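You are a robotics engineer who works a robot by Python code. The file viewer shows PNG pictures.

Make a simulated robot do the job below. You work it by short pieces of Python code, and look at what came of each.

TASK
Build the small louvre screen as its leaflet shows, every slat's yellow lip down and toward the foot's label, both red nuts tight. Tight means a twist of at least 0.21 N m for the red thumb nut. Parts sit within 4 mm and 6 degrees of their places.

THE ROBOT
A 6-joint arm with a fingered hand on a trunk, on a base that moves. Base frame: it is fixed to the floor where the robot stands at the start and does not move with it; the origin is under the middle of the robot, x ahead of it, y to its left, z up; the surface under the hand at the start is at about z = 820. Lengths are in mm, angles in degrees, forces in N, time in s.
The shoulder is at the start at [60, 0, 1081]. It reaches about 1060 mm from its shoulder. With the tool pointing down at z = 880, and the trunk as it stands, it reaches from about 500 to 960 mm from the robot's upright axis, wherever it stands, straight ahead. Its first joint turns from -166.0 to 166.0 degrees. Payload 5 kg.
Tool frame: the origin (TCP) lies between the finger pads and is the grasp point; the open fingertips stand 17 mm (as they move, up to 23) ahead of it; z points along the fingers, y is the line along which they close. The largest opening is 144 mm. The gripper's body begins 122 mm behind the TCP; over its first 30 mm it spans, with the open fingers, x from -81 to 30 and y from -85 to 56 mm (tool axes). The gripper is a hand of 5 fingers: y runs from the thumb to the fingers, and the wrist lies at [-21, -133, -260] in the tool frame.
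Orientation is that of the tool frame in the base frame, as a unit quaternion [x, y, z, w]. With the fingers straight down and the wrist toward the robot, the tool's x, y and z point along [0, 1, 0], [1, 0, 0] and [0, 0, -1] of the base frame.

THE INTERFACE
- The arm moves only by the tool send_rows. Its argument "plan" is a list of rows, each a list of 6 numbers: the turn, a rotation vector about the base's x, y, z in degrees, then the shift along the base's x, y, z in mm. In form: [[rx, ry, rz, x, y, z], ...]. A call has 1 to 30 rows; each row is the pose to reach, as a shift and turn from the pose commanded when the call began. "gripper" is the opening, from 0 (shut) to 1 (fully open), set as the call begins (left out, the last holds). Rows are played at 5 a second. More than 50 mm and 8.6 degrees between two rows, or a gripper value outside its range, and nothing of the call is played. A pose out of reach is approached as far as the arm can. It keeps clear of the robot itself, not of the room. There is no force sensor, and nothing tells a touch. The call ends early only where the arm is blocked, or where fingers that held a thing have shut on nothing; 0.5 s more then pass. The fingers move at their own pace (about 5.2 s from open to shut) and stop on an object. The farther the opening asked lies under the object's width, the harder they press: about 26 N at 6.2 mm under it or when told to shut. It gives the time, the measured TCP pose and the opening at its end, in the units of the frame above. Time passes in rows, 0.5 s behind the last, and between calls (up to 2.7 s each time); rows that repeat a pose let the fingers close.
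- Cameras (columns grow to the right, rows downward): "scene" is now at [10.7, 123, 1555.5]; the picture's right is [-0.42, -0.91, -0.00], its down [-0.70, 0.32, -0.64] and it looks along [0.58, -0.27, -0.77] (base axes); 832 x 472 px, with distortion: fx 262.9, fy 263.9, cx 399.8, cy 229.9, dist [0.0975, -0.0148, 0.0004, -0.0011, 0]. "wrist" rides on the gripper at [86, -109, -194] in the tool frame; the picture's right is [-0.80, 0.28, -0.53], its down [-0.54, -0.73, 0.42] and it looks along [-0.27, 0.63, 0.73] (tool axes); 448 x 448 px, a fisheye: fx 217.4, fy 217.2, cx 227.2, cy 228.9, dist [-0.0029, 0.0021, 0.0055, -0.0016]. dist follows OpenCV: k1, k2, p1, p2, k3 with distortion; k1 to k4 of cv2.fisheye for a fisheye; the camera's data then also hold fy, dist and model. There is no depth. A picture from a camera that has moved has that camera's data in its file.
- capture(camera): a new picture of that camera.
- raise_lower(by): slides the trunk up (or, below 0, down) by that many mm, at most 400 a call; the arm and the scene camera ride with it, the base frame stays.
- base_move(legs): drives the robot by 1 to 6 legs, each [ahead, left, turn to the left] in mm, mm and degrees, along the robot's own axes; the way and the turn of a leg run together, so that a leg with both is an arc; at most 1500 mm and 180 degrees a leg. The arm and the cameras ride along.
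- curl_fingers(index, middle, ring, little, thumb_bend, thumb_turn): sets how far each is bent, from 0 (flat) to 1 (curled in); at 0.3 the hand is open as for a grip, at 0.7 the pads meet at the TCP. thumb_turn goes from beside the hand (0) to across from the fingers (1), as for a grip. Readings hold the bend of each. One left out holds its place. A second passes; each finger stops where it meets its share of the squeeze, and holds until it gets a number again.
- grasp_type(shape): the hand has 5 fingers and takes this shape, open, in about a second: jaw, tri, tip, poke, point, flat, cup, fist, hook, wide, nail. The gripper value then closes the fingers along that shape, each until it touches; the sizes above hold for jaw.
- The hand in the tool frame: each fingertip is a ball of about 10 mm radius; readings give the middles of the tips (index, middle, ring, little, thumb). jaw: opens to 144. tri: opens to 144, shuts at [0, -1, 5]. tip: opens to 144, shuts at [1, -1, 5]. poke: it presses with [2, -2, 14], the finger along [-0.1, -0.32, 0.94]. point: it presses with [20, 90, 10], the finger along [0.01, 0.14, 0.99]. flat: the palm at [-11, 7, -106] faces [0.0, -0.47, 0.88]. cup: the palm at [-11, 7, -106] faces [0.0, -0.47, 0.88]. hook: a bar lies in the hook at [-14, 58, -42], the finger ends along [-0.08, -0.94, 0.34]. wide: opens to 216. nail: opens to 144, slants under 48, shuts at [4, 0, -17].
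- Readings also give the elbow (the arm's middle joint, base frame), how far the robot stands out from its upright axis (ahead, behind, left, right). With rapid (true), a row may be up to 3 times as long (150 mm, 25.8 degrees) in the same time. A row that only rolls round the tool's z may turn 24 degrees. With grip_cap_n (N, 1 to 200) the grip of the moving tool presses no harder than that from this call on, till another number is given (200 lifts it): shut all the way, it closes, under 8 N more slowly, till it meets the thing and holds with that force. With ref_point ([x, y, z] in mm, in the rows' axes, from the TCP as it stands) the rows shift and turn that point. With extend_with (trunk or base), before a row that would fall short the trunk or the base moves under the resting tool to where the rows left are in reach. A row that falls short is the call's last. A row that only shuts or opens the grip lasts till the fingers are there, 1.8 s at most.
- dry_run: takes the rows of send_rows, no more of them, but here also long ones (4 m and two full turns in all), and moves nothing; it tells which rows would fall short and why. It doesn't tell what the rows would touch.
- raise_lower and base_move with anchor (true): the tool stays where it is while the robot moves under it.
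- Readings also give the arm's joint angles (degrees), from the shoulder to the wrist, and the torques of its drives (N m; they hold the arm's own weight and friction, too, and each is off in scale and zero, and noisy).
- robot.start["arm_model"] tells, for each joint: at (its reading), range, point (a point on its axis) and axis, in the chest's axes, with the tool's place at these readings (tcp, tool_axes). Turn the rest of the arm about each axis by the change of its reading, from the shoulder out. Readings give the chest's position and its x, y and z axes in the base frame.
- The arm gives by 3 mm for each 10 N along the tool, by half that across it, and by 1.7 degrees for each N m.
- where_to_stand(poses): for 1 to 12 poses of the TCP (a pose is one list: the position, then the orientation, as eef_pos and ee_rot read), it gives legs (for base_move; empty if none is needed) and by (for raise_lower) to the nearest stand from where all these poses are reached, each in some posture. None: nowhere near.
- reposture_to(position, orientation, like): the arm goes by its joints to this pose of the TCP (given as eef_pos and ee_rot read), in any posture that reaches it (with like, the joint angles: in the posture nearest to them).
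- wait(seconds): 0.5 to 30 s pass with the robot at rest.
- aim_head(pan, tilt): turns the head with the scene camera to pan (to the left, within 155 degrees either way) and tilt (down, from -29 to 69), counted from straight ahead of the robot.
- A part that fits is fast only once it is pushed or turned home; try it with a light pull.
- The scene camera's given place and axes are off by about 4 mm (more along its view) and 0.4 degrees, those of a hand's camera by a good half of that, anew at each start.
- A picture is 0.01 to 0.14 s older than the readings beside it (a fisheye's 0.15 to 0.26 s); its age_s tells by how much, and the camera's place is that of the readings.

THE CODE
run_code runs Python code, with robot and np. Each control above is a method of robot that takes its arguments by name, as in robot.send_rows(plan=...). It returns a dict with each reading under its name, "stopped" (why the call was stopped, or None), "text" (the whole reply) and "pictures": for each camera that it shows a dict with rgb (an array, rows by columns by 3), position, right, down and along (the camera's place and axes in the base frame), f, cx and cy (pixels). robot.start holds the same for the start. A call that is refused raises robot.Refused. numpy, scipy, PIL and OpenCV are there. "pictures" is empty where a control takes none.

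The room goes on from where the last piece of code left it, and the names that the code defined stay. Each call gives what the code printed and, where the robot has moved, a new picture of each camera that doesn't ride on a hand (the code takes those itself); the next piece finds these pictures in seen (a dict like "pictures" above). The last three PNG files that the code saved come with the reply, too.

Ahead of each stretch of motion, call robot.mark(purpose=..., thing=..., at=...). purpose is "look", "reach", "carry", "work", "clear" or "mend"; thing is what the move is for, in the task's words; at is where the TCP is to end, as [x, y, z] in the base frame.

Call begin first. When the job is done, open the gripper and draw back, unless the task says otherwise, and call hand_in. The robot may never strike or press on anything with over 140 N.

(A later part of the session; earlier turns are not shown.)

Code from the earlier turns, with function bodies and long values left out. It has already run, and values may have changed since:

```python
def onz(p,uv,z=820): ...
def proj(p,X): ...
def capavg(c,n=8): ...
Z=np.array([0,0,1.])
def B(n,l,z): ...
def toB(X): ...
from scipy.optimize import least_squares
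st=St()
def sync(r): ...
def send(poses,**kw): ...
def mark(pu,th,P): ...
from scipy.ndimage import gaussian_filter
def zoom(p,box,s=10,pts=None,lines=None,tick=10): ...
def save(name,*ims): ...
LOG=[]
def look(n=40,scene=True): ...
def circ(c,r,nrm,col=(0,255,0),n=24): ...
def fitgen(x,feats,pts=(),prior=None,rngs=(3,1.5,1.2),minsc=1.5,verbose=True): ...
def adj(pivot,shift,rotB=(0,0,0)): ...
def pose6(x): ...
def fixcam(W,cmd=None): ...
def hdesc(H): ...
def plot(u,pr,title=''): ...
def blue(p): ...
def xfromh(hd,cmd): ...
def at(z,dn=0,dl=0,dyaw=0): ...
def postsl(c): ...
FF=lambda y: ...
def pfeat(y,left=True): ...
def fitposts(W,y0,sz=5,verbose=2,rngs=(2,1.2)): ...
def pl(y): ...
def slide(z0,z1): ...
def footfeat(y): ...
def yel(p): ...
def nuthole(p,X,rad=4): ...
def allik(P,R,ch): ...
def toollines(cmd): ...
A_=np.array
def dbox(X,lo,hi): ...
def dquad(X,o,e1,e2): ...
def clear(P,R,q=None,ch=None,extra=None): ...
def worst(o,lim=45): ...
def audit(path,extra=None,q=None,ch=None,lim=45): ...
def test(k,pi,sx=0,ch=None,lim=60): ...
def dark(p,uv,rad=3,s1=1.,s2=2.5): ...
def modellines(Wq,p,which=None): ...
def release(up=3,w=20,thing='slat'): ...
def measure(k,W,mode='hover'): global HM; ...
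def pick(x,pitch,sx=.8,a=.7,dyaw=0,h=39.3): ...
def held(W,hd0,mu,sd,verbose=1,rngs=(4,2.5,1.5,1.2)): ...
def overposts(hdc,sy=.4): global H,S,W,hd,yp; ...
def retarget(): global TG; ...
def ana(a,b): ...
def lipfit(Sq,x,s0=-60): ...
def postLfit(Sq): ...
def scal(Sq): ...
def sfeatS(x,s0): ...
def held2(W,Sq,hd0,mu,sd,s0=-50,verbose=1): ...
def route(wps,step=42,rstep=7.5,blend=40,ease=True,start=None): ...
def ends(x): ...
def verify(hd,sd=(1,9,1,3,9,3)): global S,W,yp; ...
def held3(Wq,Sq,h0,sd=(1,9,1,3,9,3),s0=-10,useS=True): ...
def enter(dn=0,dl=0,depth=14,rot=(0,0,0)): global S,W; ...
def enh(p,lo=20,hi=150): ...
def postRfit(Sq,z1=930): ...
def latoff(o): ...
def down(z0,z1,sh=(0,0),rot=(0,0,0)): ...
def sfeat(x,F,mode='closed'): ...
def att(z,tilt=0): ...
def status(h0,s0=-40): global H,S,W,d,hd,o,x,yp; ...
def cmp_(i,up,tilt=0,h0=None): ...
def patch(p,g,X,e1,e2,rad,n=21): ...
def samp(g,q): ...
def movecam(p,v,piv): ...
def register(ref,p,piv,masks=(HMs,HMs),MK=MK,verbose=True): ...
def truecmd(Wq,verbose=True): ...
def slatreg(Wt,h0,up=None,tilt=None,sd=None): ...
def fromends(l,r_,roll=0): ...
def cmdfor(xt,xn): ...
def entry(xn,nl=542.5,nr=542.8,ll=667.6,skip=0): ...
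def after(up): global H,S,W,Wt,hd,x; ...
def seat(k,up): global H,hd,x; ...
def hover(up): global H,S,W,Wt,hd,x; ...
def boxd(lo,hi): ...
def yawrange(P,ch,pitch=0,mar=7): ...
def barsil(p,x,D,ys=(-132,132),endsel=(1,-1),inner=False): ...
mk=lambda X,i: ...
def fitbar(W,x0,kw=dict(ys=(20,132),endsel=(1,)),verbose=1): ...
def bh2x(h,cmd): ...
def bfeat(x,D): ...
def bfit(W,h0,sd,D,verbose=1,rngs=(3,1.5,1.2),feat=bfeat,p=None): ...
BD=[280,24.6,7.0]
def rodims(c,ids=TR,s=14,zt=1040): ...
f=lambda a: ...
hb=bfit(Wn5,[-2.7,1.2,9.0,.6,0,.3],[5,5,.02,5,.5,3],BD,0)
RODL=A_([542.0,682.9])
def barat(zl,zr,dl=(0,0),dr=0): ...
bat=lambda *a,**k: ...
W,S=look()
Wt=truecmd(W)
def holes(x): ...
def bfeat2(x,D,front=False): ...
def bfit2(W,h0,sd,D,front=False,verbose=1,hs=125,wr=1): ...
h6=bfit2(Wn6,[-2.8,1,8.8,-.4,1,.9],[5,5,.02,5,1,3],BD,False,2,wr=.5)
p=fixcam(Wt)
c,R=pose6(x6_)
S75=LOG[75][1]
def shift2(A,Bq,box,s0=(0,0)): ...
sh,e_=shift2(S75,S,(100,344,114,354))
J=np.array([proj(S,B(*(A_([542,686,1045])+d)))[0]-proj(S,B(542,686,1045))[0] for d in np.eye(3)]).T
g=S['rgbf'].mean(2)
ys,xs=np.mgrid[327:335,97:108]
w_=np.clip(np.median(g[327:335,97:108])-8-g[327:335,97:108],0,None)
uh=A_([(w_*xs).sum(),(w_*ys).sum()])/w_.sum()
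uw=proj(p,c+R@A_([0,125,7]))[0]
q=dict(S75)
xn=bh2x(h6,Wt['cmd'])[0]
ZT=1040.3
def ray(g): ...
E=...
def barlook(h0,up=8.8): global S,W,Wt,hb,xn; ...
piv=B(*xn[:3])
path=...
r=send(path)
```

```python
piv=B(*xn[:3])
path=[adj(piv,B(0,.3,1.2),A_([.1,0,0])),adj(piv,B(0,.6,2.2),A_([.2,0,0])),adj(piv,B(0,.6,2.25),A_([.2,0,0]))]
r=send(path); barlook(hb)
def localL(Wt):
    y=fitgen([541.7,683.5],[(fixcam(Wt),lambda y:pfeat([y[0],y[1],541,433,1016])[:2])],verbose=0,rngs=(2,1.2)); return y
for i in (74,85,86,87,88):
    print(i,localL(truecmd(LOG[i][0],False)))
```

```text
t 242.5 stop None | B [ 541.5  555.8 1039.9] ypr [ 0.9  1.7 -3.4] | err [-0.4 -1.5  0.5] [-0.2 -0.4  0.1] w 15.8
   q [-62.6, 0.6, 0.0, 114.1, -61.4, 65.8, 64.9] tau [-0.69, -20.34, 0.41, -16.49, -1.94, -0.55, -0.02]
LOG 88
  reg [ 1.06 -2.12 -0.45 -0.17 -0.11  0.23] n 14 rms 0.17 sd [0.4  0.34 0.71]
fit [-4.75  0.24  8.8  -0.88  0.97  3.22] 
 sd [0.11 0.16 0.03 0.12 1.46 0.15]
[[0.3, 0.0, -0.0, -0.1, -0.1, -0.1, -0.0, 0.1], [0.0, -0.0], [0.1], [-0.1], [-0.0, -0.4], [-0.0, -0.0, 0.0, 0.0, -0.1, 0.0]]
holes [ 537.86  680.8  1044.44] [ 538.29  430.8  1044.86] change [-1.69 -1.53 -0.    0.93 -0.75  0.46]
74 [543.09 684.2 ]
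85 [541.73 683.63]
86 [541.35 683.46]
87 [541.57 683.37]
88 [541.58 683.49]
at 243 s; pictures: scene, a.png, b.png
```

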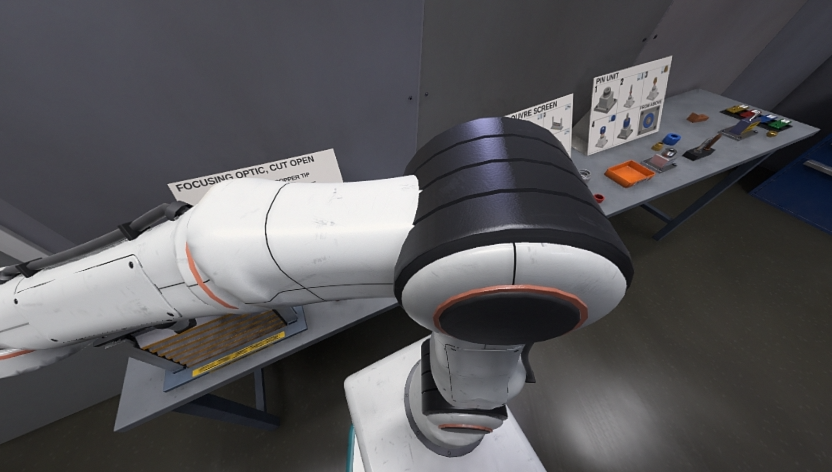

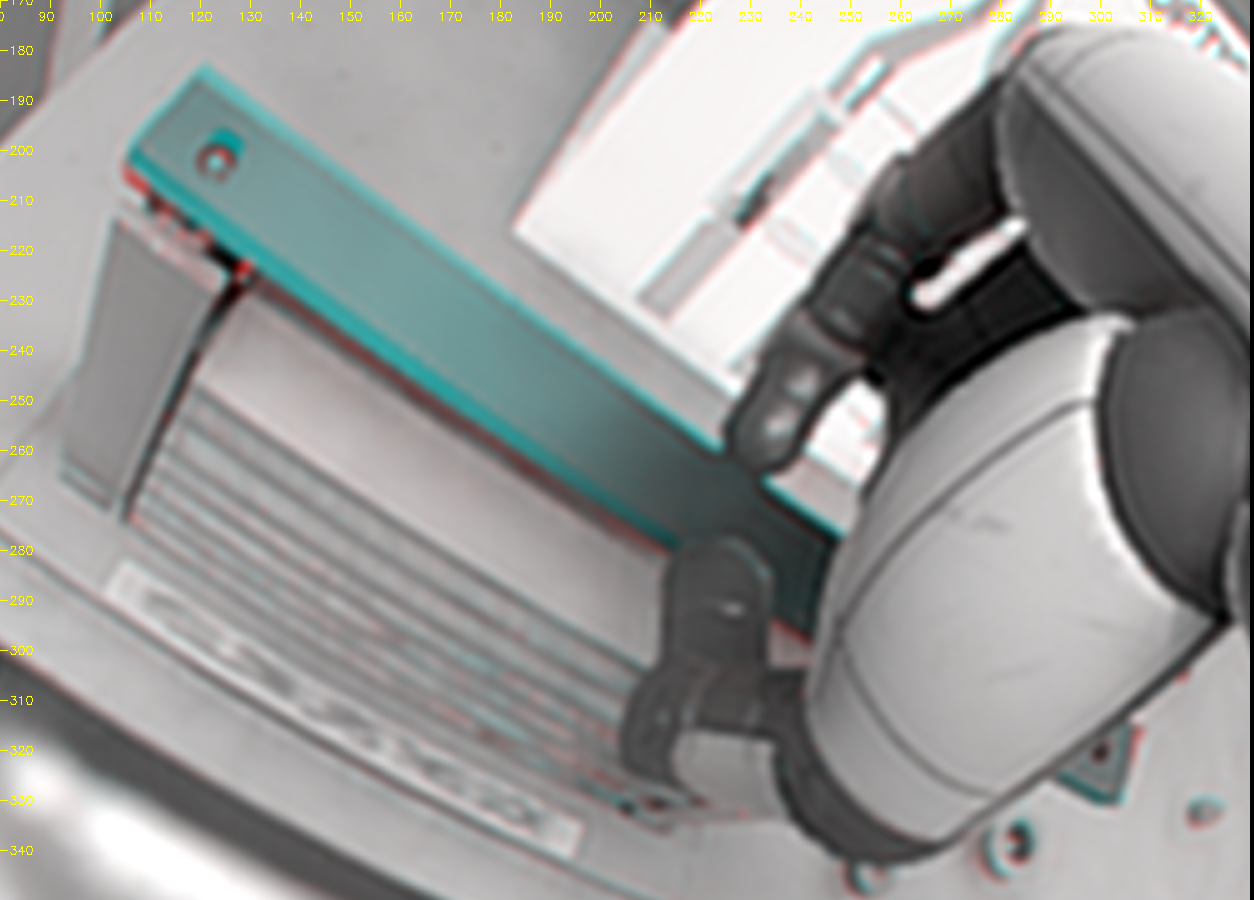

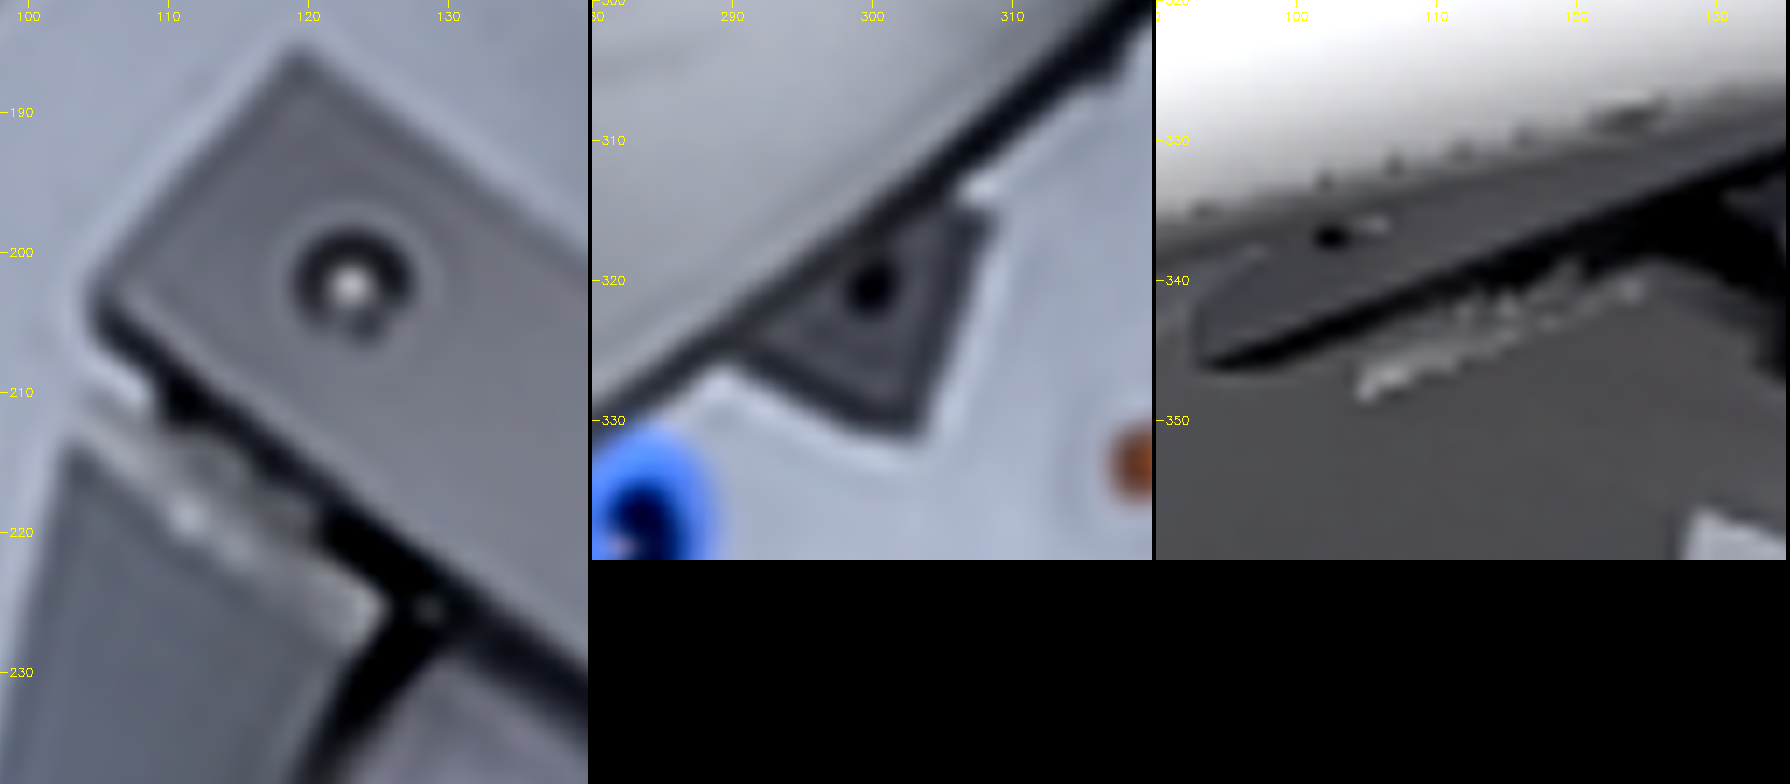

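```python
print(st.r['fingertips'],st.r['width'])
W2=capavg('wrist',20); print('still moving?',np.abs(W2['rgbf']-W['rgbf'])[180:340,90:320].mean())
def bfeat3(x,D):
    c,R=pose6(x); f=lambda *v:c+R@A_(v,float); a,b,t=D[1]/2,D[0]/2,D[2]
    return [(f(a,134,t),f(a,20,t),'edge',8),(f(-a+4,b,t),f(a-4,b,t),'edge',2),(f(9,-b,t),f(-a+3,-b,t),'edge',2),(f(-a,-118,0),f(-a,-135,0),'edge',1),(f(-a,134,t),f(-a,40,t),'up',6)]
def bfit3(W,h0,sd,D=BD,verbose=2,wr=.5,rngs=(3,1.5,1.2)):
    h0=A_(h0,float); sd=A_(sd,float); p=fixcam(W)
    def hp(h,s): c,R=pose6(bh2x(h,W['cmd'])[0]); return c+R@A_([0,s*125,D[2]])
    u=dark(p,proj(p,hp(h0,-1))[0],3,.7,1.6)
    return fitgen(h0,[(p,lambda h:bfeat3(bh2x(h,W['cmd'])[0],D))],pts=[(p,lambda h:hp(h,-1),u,wr)],prior=lambda h:.1*(h-h0)/sd,verbose=verbose,minsc=1,rngs=rngs)
for sd in ([5,5,5,5,30,3],[5,5,1,5,30,3]):
    h=bfit3(W,[-2,1,5.5,-1,-18,2.5],sd); xx=bh2x(h,Wt['cmd'])[0]; print(xx,*holes(xx))
p=fixcam(Wt); c,R=pose6(xx); f=lambda *v:c+R@A_(v,float)
ln=circ(f(0,125,7),4.2,R[:,2])+circ(B(541,682.6,1042),3,Z,(255,0,255))+circ(f(0,125,0),4.2,R[:,2],(0,200,255))+circ(f(0,-125,7),4.2,R[:,2])+circ(B(540.7,432.6,1042),3,Z,(255,0,255))+circ(f(0,-125,0),4.2,R[:,2],(0,200,255))
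for s in (1,-1): ln+=[(f(-12.3,s*140,7),f(12.3,s*140,7)),(f(-12.3,s*140,7),f(-12.3,s*100,7)),(f(-12.3,s*140,0),f(-12.3,s*100,0)),(f(12.3,s*140,7),f(12.3,s*100,7))]
save('b.png',zoom(enh(p,10,170),(98,182,140,238),16,lines=ln),zoom(enh(p,10,170),(280,300,320,340),16,lines=ln))
save('a.png',zoom(enh(LOG[87][0],5,80),(195,235,260,305),12),zoom(enh(W,5,80),(195,235,260,305),12))
save('c.png',zoom(enh(LOG[87][1],5,150),(140,300,220,345),11),zoom(enh(S,5,150),(140,300,220,345),11))
```

```text
[[3.7, 17.6, -16.4], [-12.1, -3.7, -82.9], [-36.6, -6.0, -93.0], [-52.4, -7.2, -99.6], [3.9, -21.8, -16.7]] 15.8
still moving? 2.1842484
fit [-3.42  1.89  6.69 -1.99 -7.91  1.63] 
 sd [0.94 1.   1.3  0.46 1.96 0.89]
[[0.2, -0.1, -0.1, -0.1, -0.1, 0.0, 0.1, 0.3], [-0.1, 0.1], [-0.1, 0.2], [-0.2], [-0.1, 0.2, -0.0, 0.0, -0.0, -0.1], [-0.1, -0.3], [-0.0, 0.0, 0.0, -0.0, 0.0, -0.0]]
[ 539.89  557.26 1042.52   -0.49   -9.42   -1.7 ] [ 541.58  682.19 1038.86] [ 538.21  432.32 1046.19]
fit [-3.07  2.26  6.21 -2.16 -8.64  1.3 ] 
 sd [0.73 0.79 1.   0.35 1.6  0.7 ]
[[0.2, -0.1, -0.1, -0.1, -0.1, 0.1, 0.1, 0.3], [-0.1, 0.1], [-0.1, 0.2], [-0.2], [-0.1, 0.2, 0.0, -0.0, -0.0, -0.1], [-0.1, -0.3], [-0.0, 0.0, 0.1, -0.0, 0.0, -0.0]]
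[ 540.29  557.59 1042.03   -0.62  -10.17   -2.04] [ 542.42  682.49 1037.66] [ 538.15  432.68 1046.4 ]
at 243 s; pictures: b.png, a.png, c.png
```

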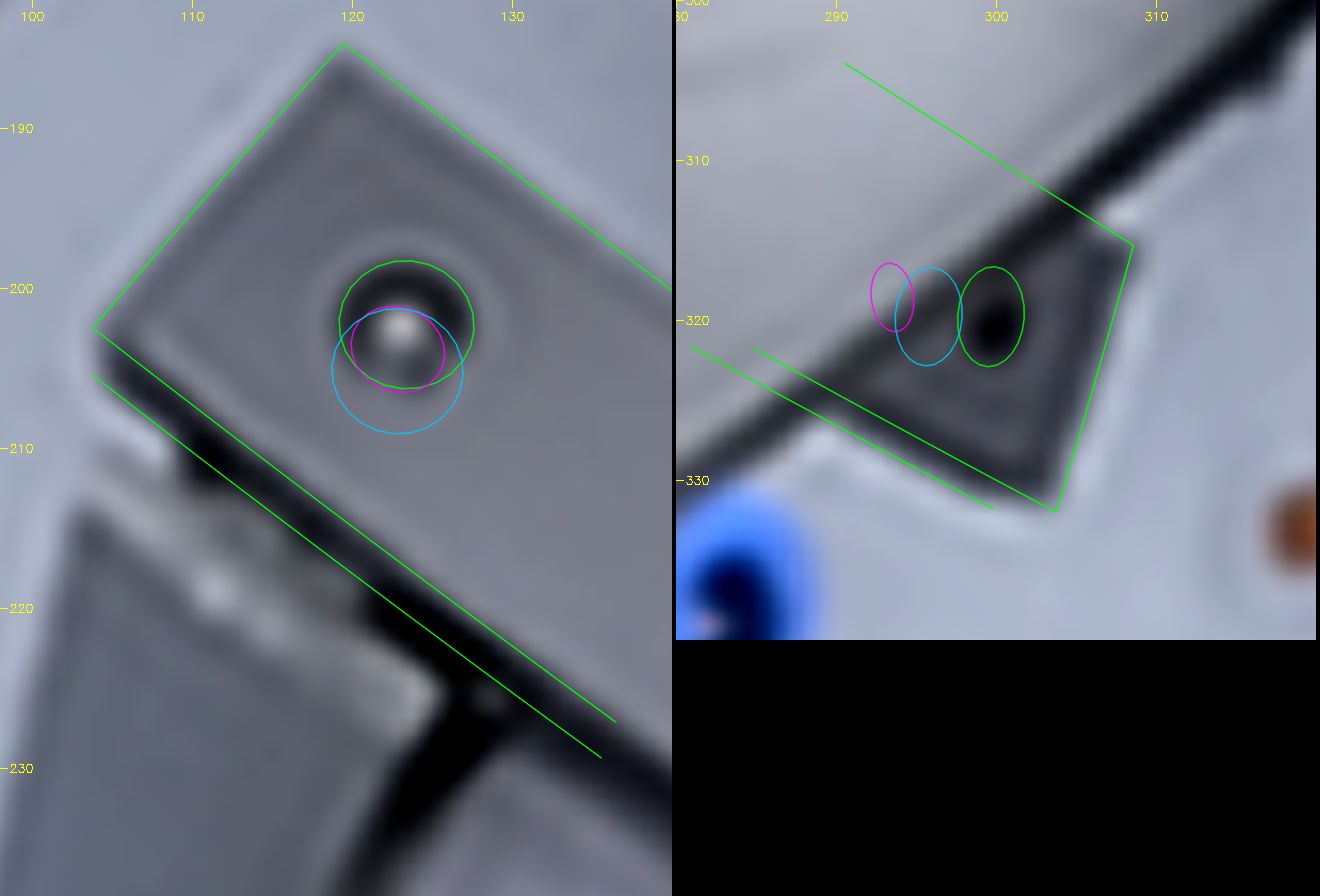

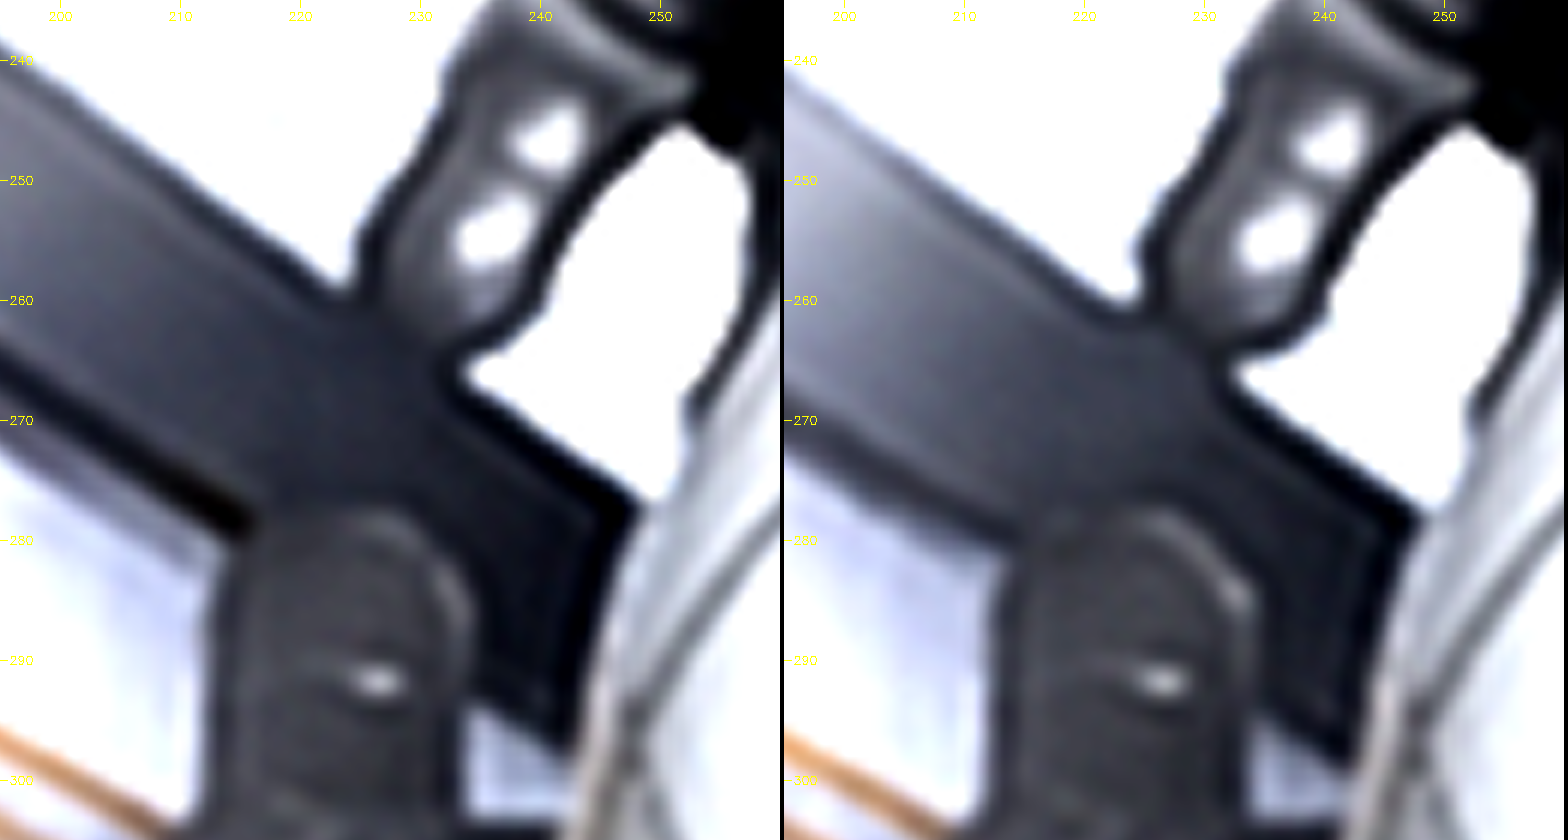

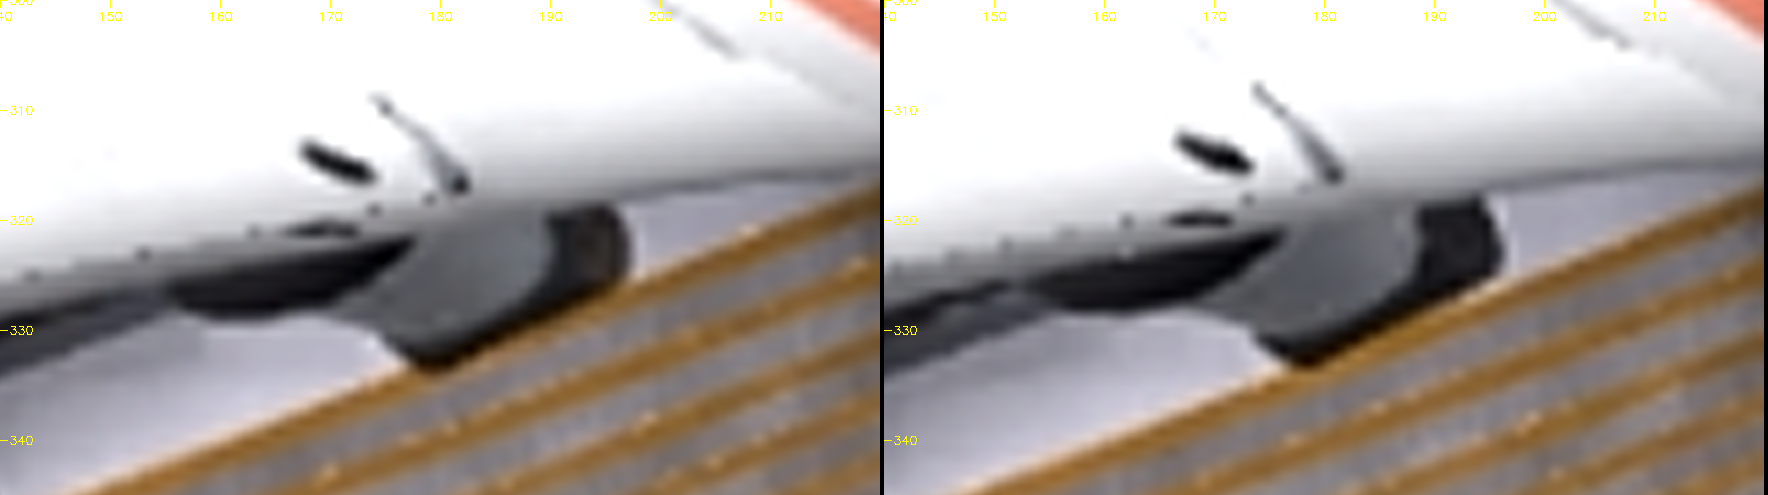

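```python
hb=bfit3(W,[-3,2,6.5,-2,-8,1.5],[5,5,3,5,30,3],verbose=0); xn=bh2x(hb,Wt['cmd'])[0]
piv=B(*holes(xn)[0])
path=[adj(piv,B(0,.2,0),A_([.1,.5,.4])),adj(piv,B(0,.4,-.2),A_([.35,1,.66])),adj(piv,B(0,.4,-.6),A_([.8,1,.66])),adj(piv,B(0,.4,-1),A_([1.25,1,.66])),adj(piv,B(0,.4,-1.05),A_([1.27,1,.66]))]
print([toB(p_[0]-st.P).round(1) for p_ in path])
r=send(path); print(r['fingertips'])
if r['stopped']: sync(r)
def barlook(h0):
    global W,S,Wt,hb,xn
    Wp=W; W,S=look(); Wt=truecmd(W)
    hb=bfit3(W,h0,[5,5,3,5,30,3],rngs=(4,3,1.5,1.2))
    xn=bh2x(hb,Wt['cmd'])[0]; print('holes',*holes(xn),'roll',xn[4].round(1),'change',hb-h0)
    p=fixcam(Wt)
    save('a.png',zoom(ana(Wp,W),(80,170,330,350),5))
    save('b.png',zoom(enh(p,10,170),(98,182,140,238),14),zoom(enh(p,10,170),(280,300,320,340),14),zoom(enh(S,10,170),(90,320,135,360),14))
barlook(hb)
```

```text
[array([ 0.9,  0.2, -0.2]), array([ 1.4,  0.4, -1. ]), array([ 1.4,  0.4, -2.4]), array([ 1.4,  0.4, -3.7]), array([ 1.4,  0.4, -3.8])]
t 243.8 stop None | B [ 543.3  557.2 1035.8] ypr [ 1.3  0.5 -2. ] | err [-0.1 -0.5  0.2] [-0.1 -0.2 -0.1] w 15.7
   q [-61.3, 0.2, 0.0, 114.8, -58.9, 62.9, 64.5] tau [-0.9, -20.73, -0.01, -16.46, -2.02, -0.95, 0.01]
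[[3.7, 17.6, -16.4], [-12.1, -3.7, -82.9], [-36.6, -6.0, -93.0], [-52.4, -7.2, -99.6], [3.9, -21.8, -16.7]]
LOG 89
  reg [ 0.99 -1.69 -0.13 -0.25  0.29  0.18] n 16 rms 0.23 sd [0.33 0.33 0.55]
fit [-3.29  2.06  6.32 -2.   -8.03  0.64] 
 sd [0.83 0.94 1.17 0.4  1.81 0.83]
[[0.1, -0.0, -0.1, -0.2, 0.0, -0.0, 0.1, 0.3], [0.1, -0.1], [-0.1, 0.2], [-0.2], [-0.1, 0.1, -0.0, 0.0, 0.0, -0.1], [-0.1, -0.3], [0.0, 0.0, -0.0, 0.0, -0.0, -0.0]]
holes [ 542.08  683.06 1035.54] [ 540.82  433.15 1041.97] roll -8.1 change [ 0.1   0.14 -0.34  0.   -0.07 -0.96]
at 244 s; pictures: scene, a.png, b.png
```

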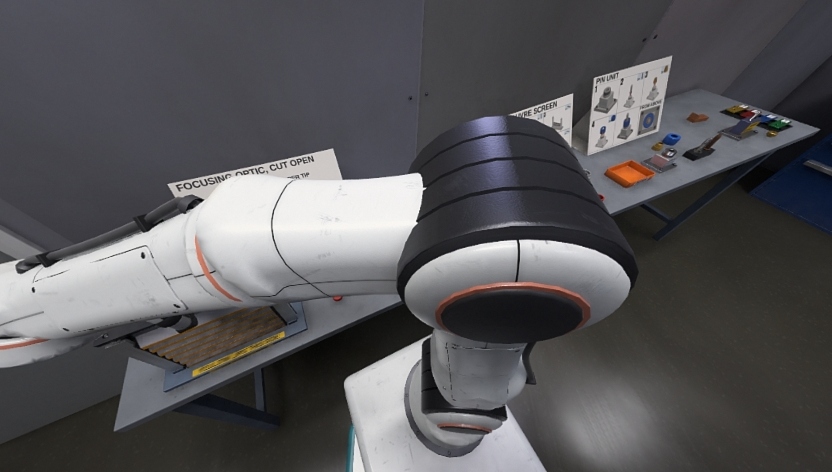

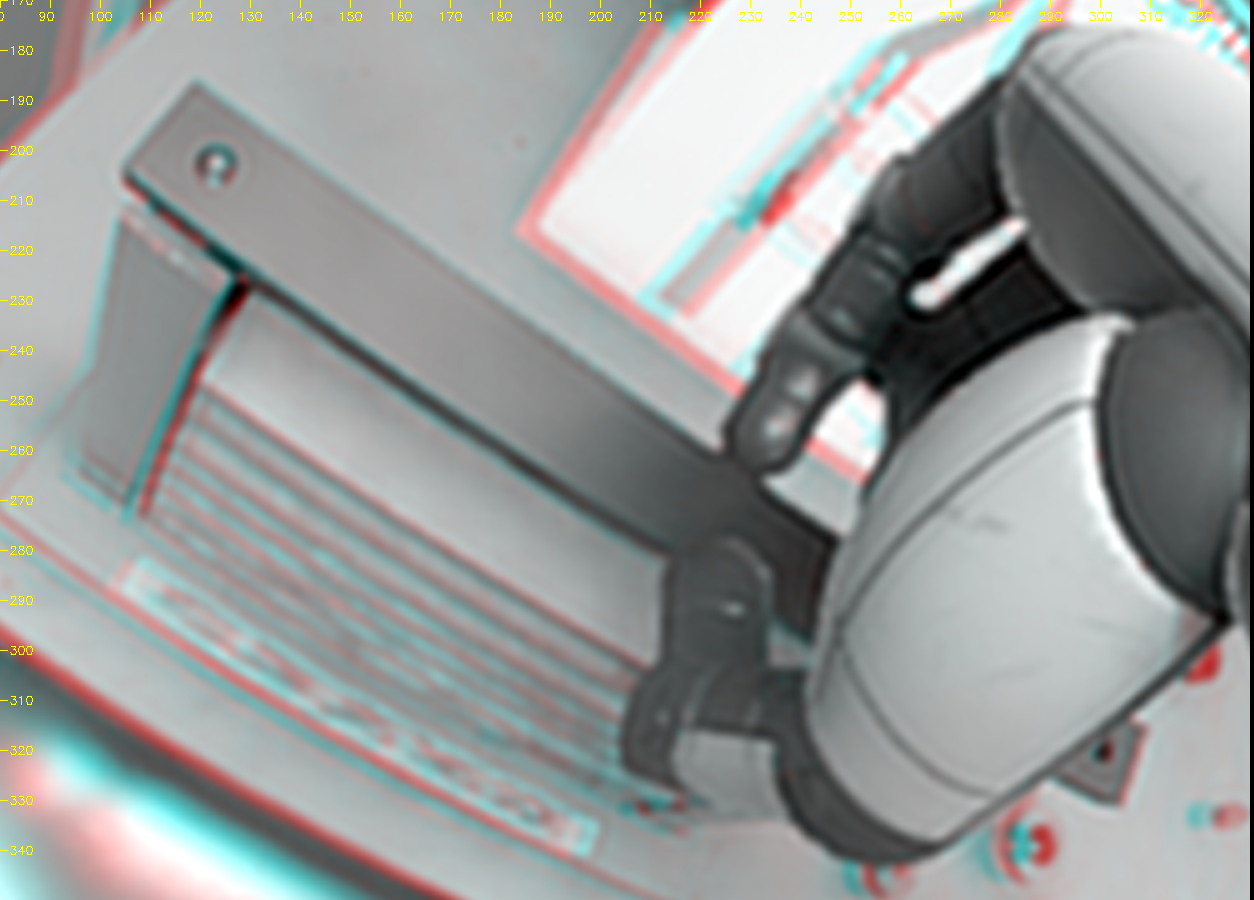

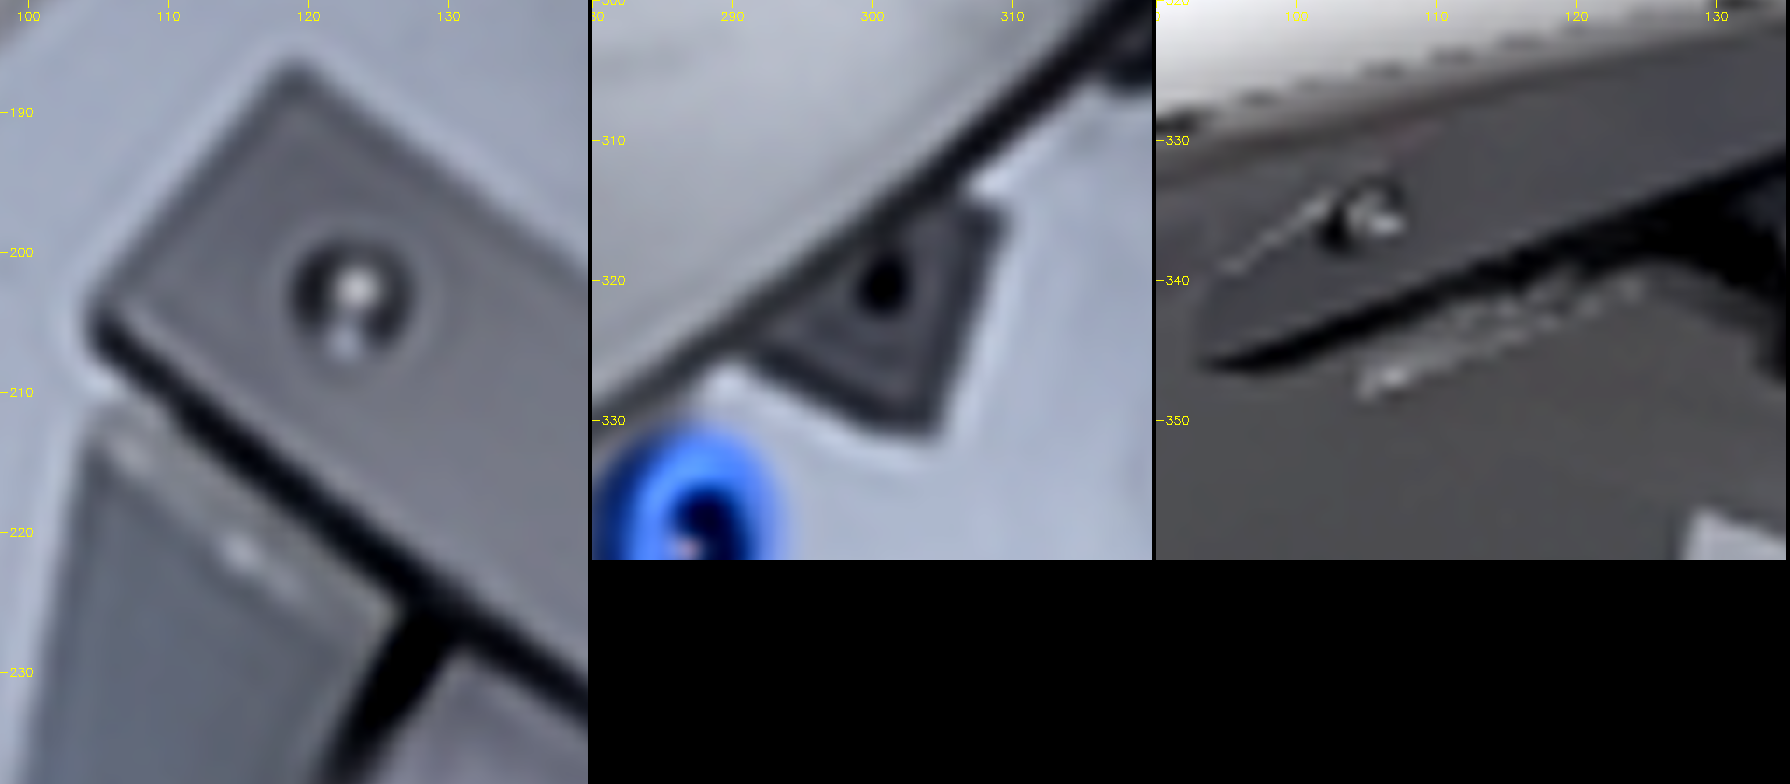

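```python
piv=B(*holes(xn)[0])
path=[adj(piv,B(.1,-.4,0),A_([.1,.3,.16])),adj(piv,B(.15,-.55,0),A_([.3,.6,.3])),adj(piv,B(.2,-.55,0),A_([.55,.8,.4])),adj(piv,B(.2,-.55,0),A_([.9,1,.42])),adj(piv,B(.2,-.55,-.05),A_([.92,1,.42]))]
print([toB(p_[0]-st.P).round(1) for p_ in path])
r=send(path); print(r['fingertips'])
if r['stopped']: sync(r)
barlook(hb)
```

```text
[array([ 0.4, -0.4, -0.2]), array([ 0.8, -0.5, -0.7]), array([ 1.1, -0.5, -1.2]), array([ 1.1, -0.5, -2. ]), array([ 1.1, -0.5, -2.1])]
t 244.8 stop None | B [ 545.1  555.9 1033.9] ypr [ 1.9 -0.7 -0.9] | err [ 0.6 -1.3  0.4] [-0.   0.   0.1] w 14.8
   q [-60.2, 0.0, 0.0, 115.0, -56.7, 61.1, 63.4] tau [0.15, -20.7, 0.24, -16.54, -1.96, -1.02, -0.01]
[[4.9, 16.2, -15.5], [-12.1, -3.7, -82.9], [-36.6, -6.0, -93.0], [-52.4, -7.2, -99.6], [4.2, -23.1, -17.2]]
LOG 90
  reg [ 1.34 -1.42  1.41 -0.61 -0.11  0.24] n 14 rms 0.09 sd [0.4  0.3  0.67]
fit [-3.54  2.28  5.22 -2.36 -8.6   0.22] 
 sd [0.82 0.95 1.13 0.37 1.84 0.84]
[[0.2, -0.1, -0.1, -0.2, -0.1, 0.0, 0.2, 0.3], [0.1, -0.1], [-0.1, 0.2], [-0.2], [-0.1, 0.1, -0.0, -0.0, -0.0, -0.1], [-0.1, -0.2], [-0.0, 0.0, -0.0, -0.0, -0.0, -0.0]]
holes [ 543.16  682.94 1034.22] [ 542.21  433.01 1040.07] roll -8.1 change [-0.25  0.23 -1.1  -0.36 -0.57 -0.42]
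at 245 s; pictures: scene, a.png, b.png
```

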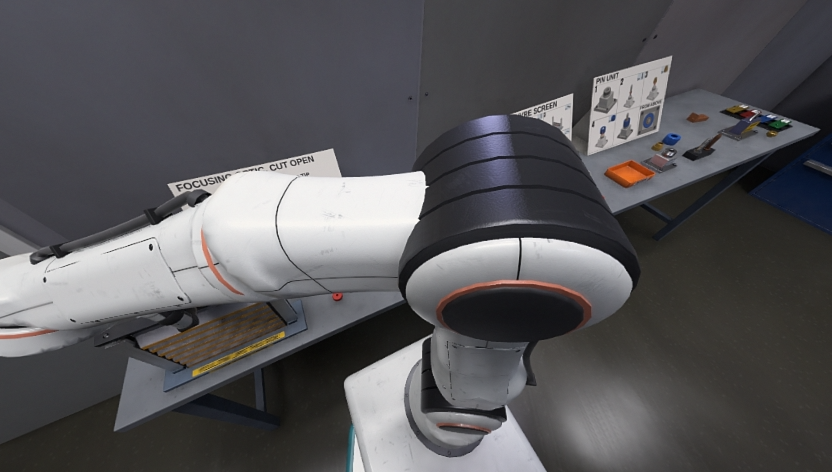

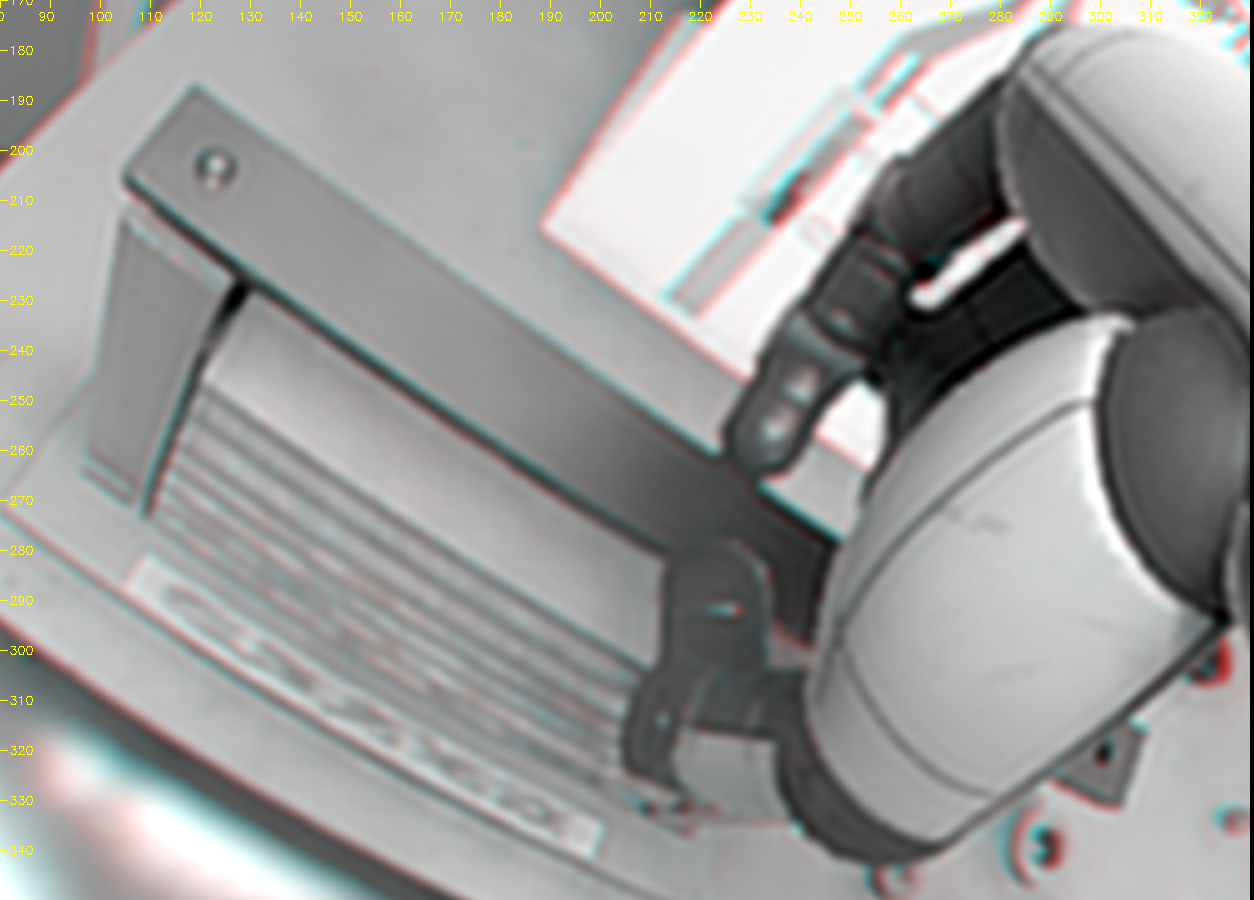

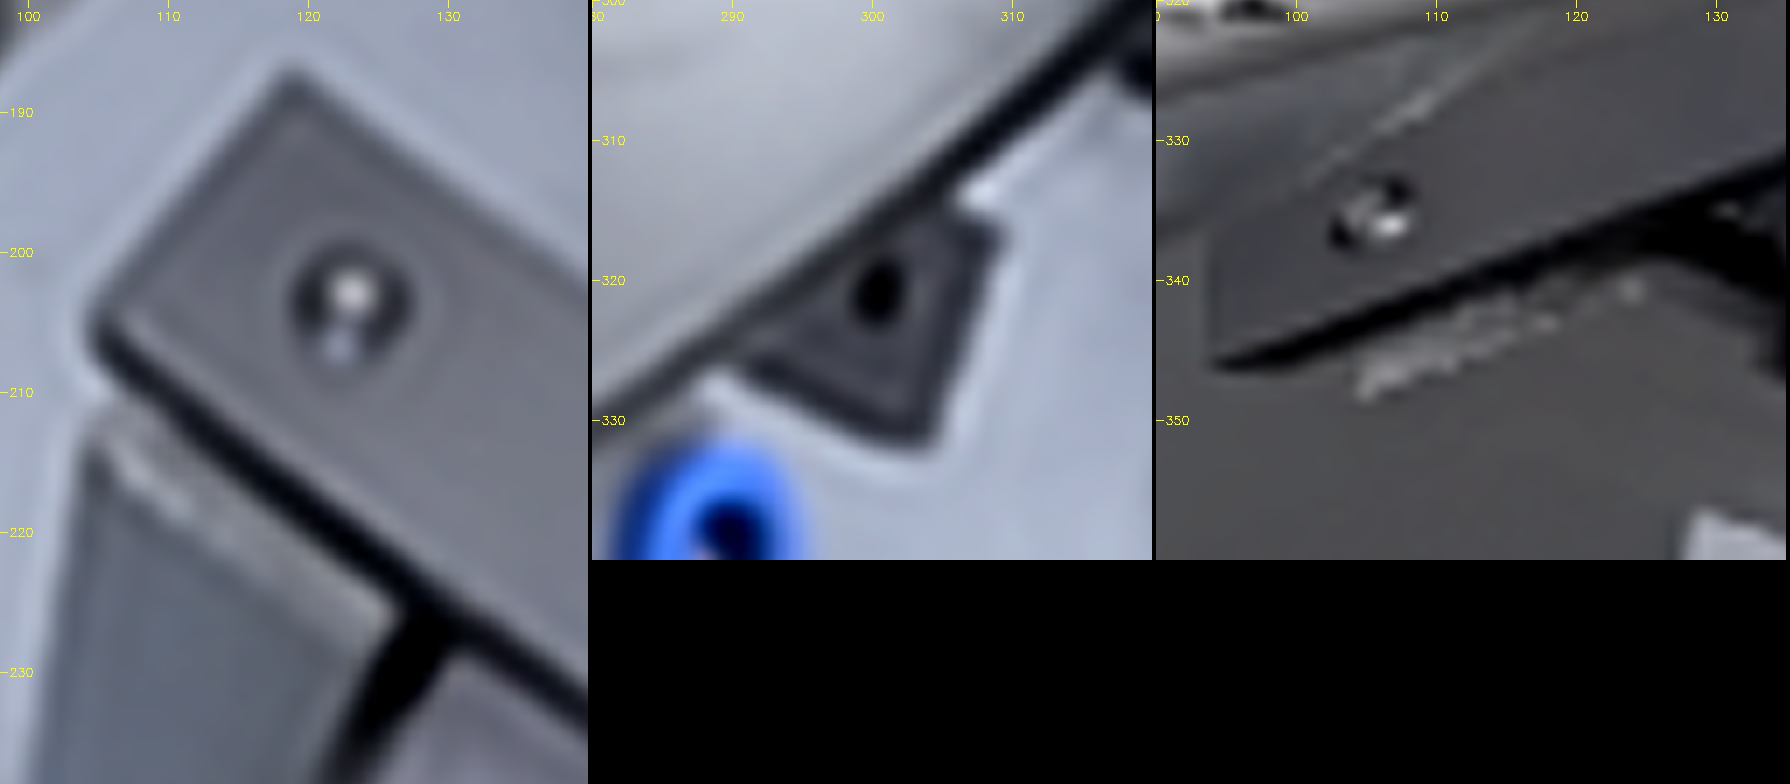

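```python
piv=B(*holes(xn)[0])
path=[adj(piv,B(-.1,0,-.2),A_([.4,0,0])),adj(piv,B(-.2,0,-.5),A_([1.0,0,0])),adj(piv,B(-.2,0,-.55),A_([1.02,0,0]))]
print([toB(p_[0]-st.P).round(1) for p_ in path])
r=send(path); print(r['fingertips'])
if r['stopped']: sync(r)
barlook(hb)
```

```text
[array([-0.1,  0. , -1.1]), array([-0.2,  0. , -2.7]), array([-0.2,  0. , -2.8])]
t 245.5 stop None | B [ 545.1  556.5 1032.2] ypr [ 1.8 -0.8 -0.1] | err [ 0.9 -0.7  1.5] [-0.2  0.2 -0.1] w 14.8
   q [-59.9, -0.3, 0.0, 115.7, -56.2, 59.8, 64.2] tau [0.2, -20.41, 0.15, -16.37, -2.0, -0.97, -0.06]
[[4.9, 16.2, -15.5], [-12.1, -3.7, -82.9], [-36.6, -6.0, -93.0], [-52.4, -7.2, -99.6], [3.3, -23.7, -15.9]]
LOG 91
  reg [ 1.25 -1.36  1.5  -0.62 -0.12  0.16] n 14 rms 0.09 sd [0.41 0.28 0.66]
fit [-2.98  2.74  4.05 -2.53 -8.79 -0.43] 
 sd [0.81 1.02 1.13 0.37 1.94 0.9 ]
[[0.0, -0.1, -0.1, -0.2, -0.0, 0.1, 0.2, 0.4], [0.1, -0.0], [-0.2, 0.0], [0.0], [0.0, 0.2, 0.0, -0.0, -0.1, -0.1], [0.2, 1.8], [0.0, 0.0, -0.0, -0.0, -0.0, -0.0]]
holes [ 544.16  683.44 1031.19] [ 541.72  433.48 1035.45] roll -8.3 change [ 0.56  0.46 -1.16 -0.18 -0.19 -0.65]
at 246 s; pictures: scene, a.png, b.png
```

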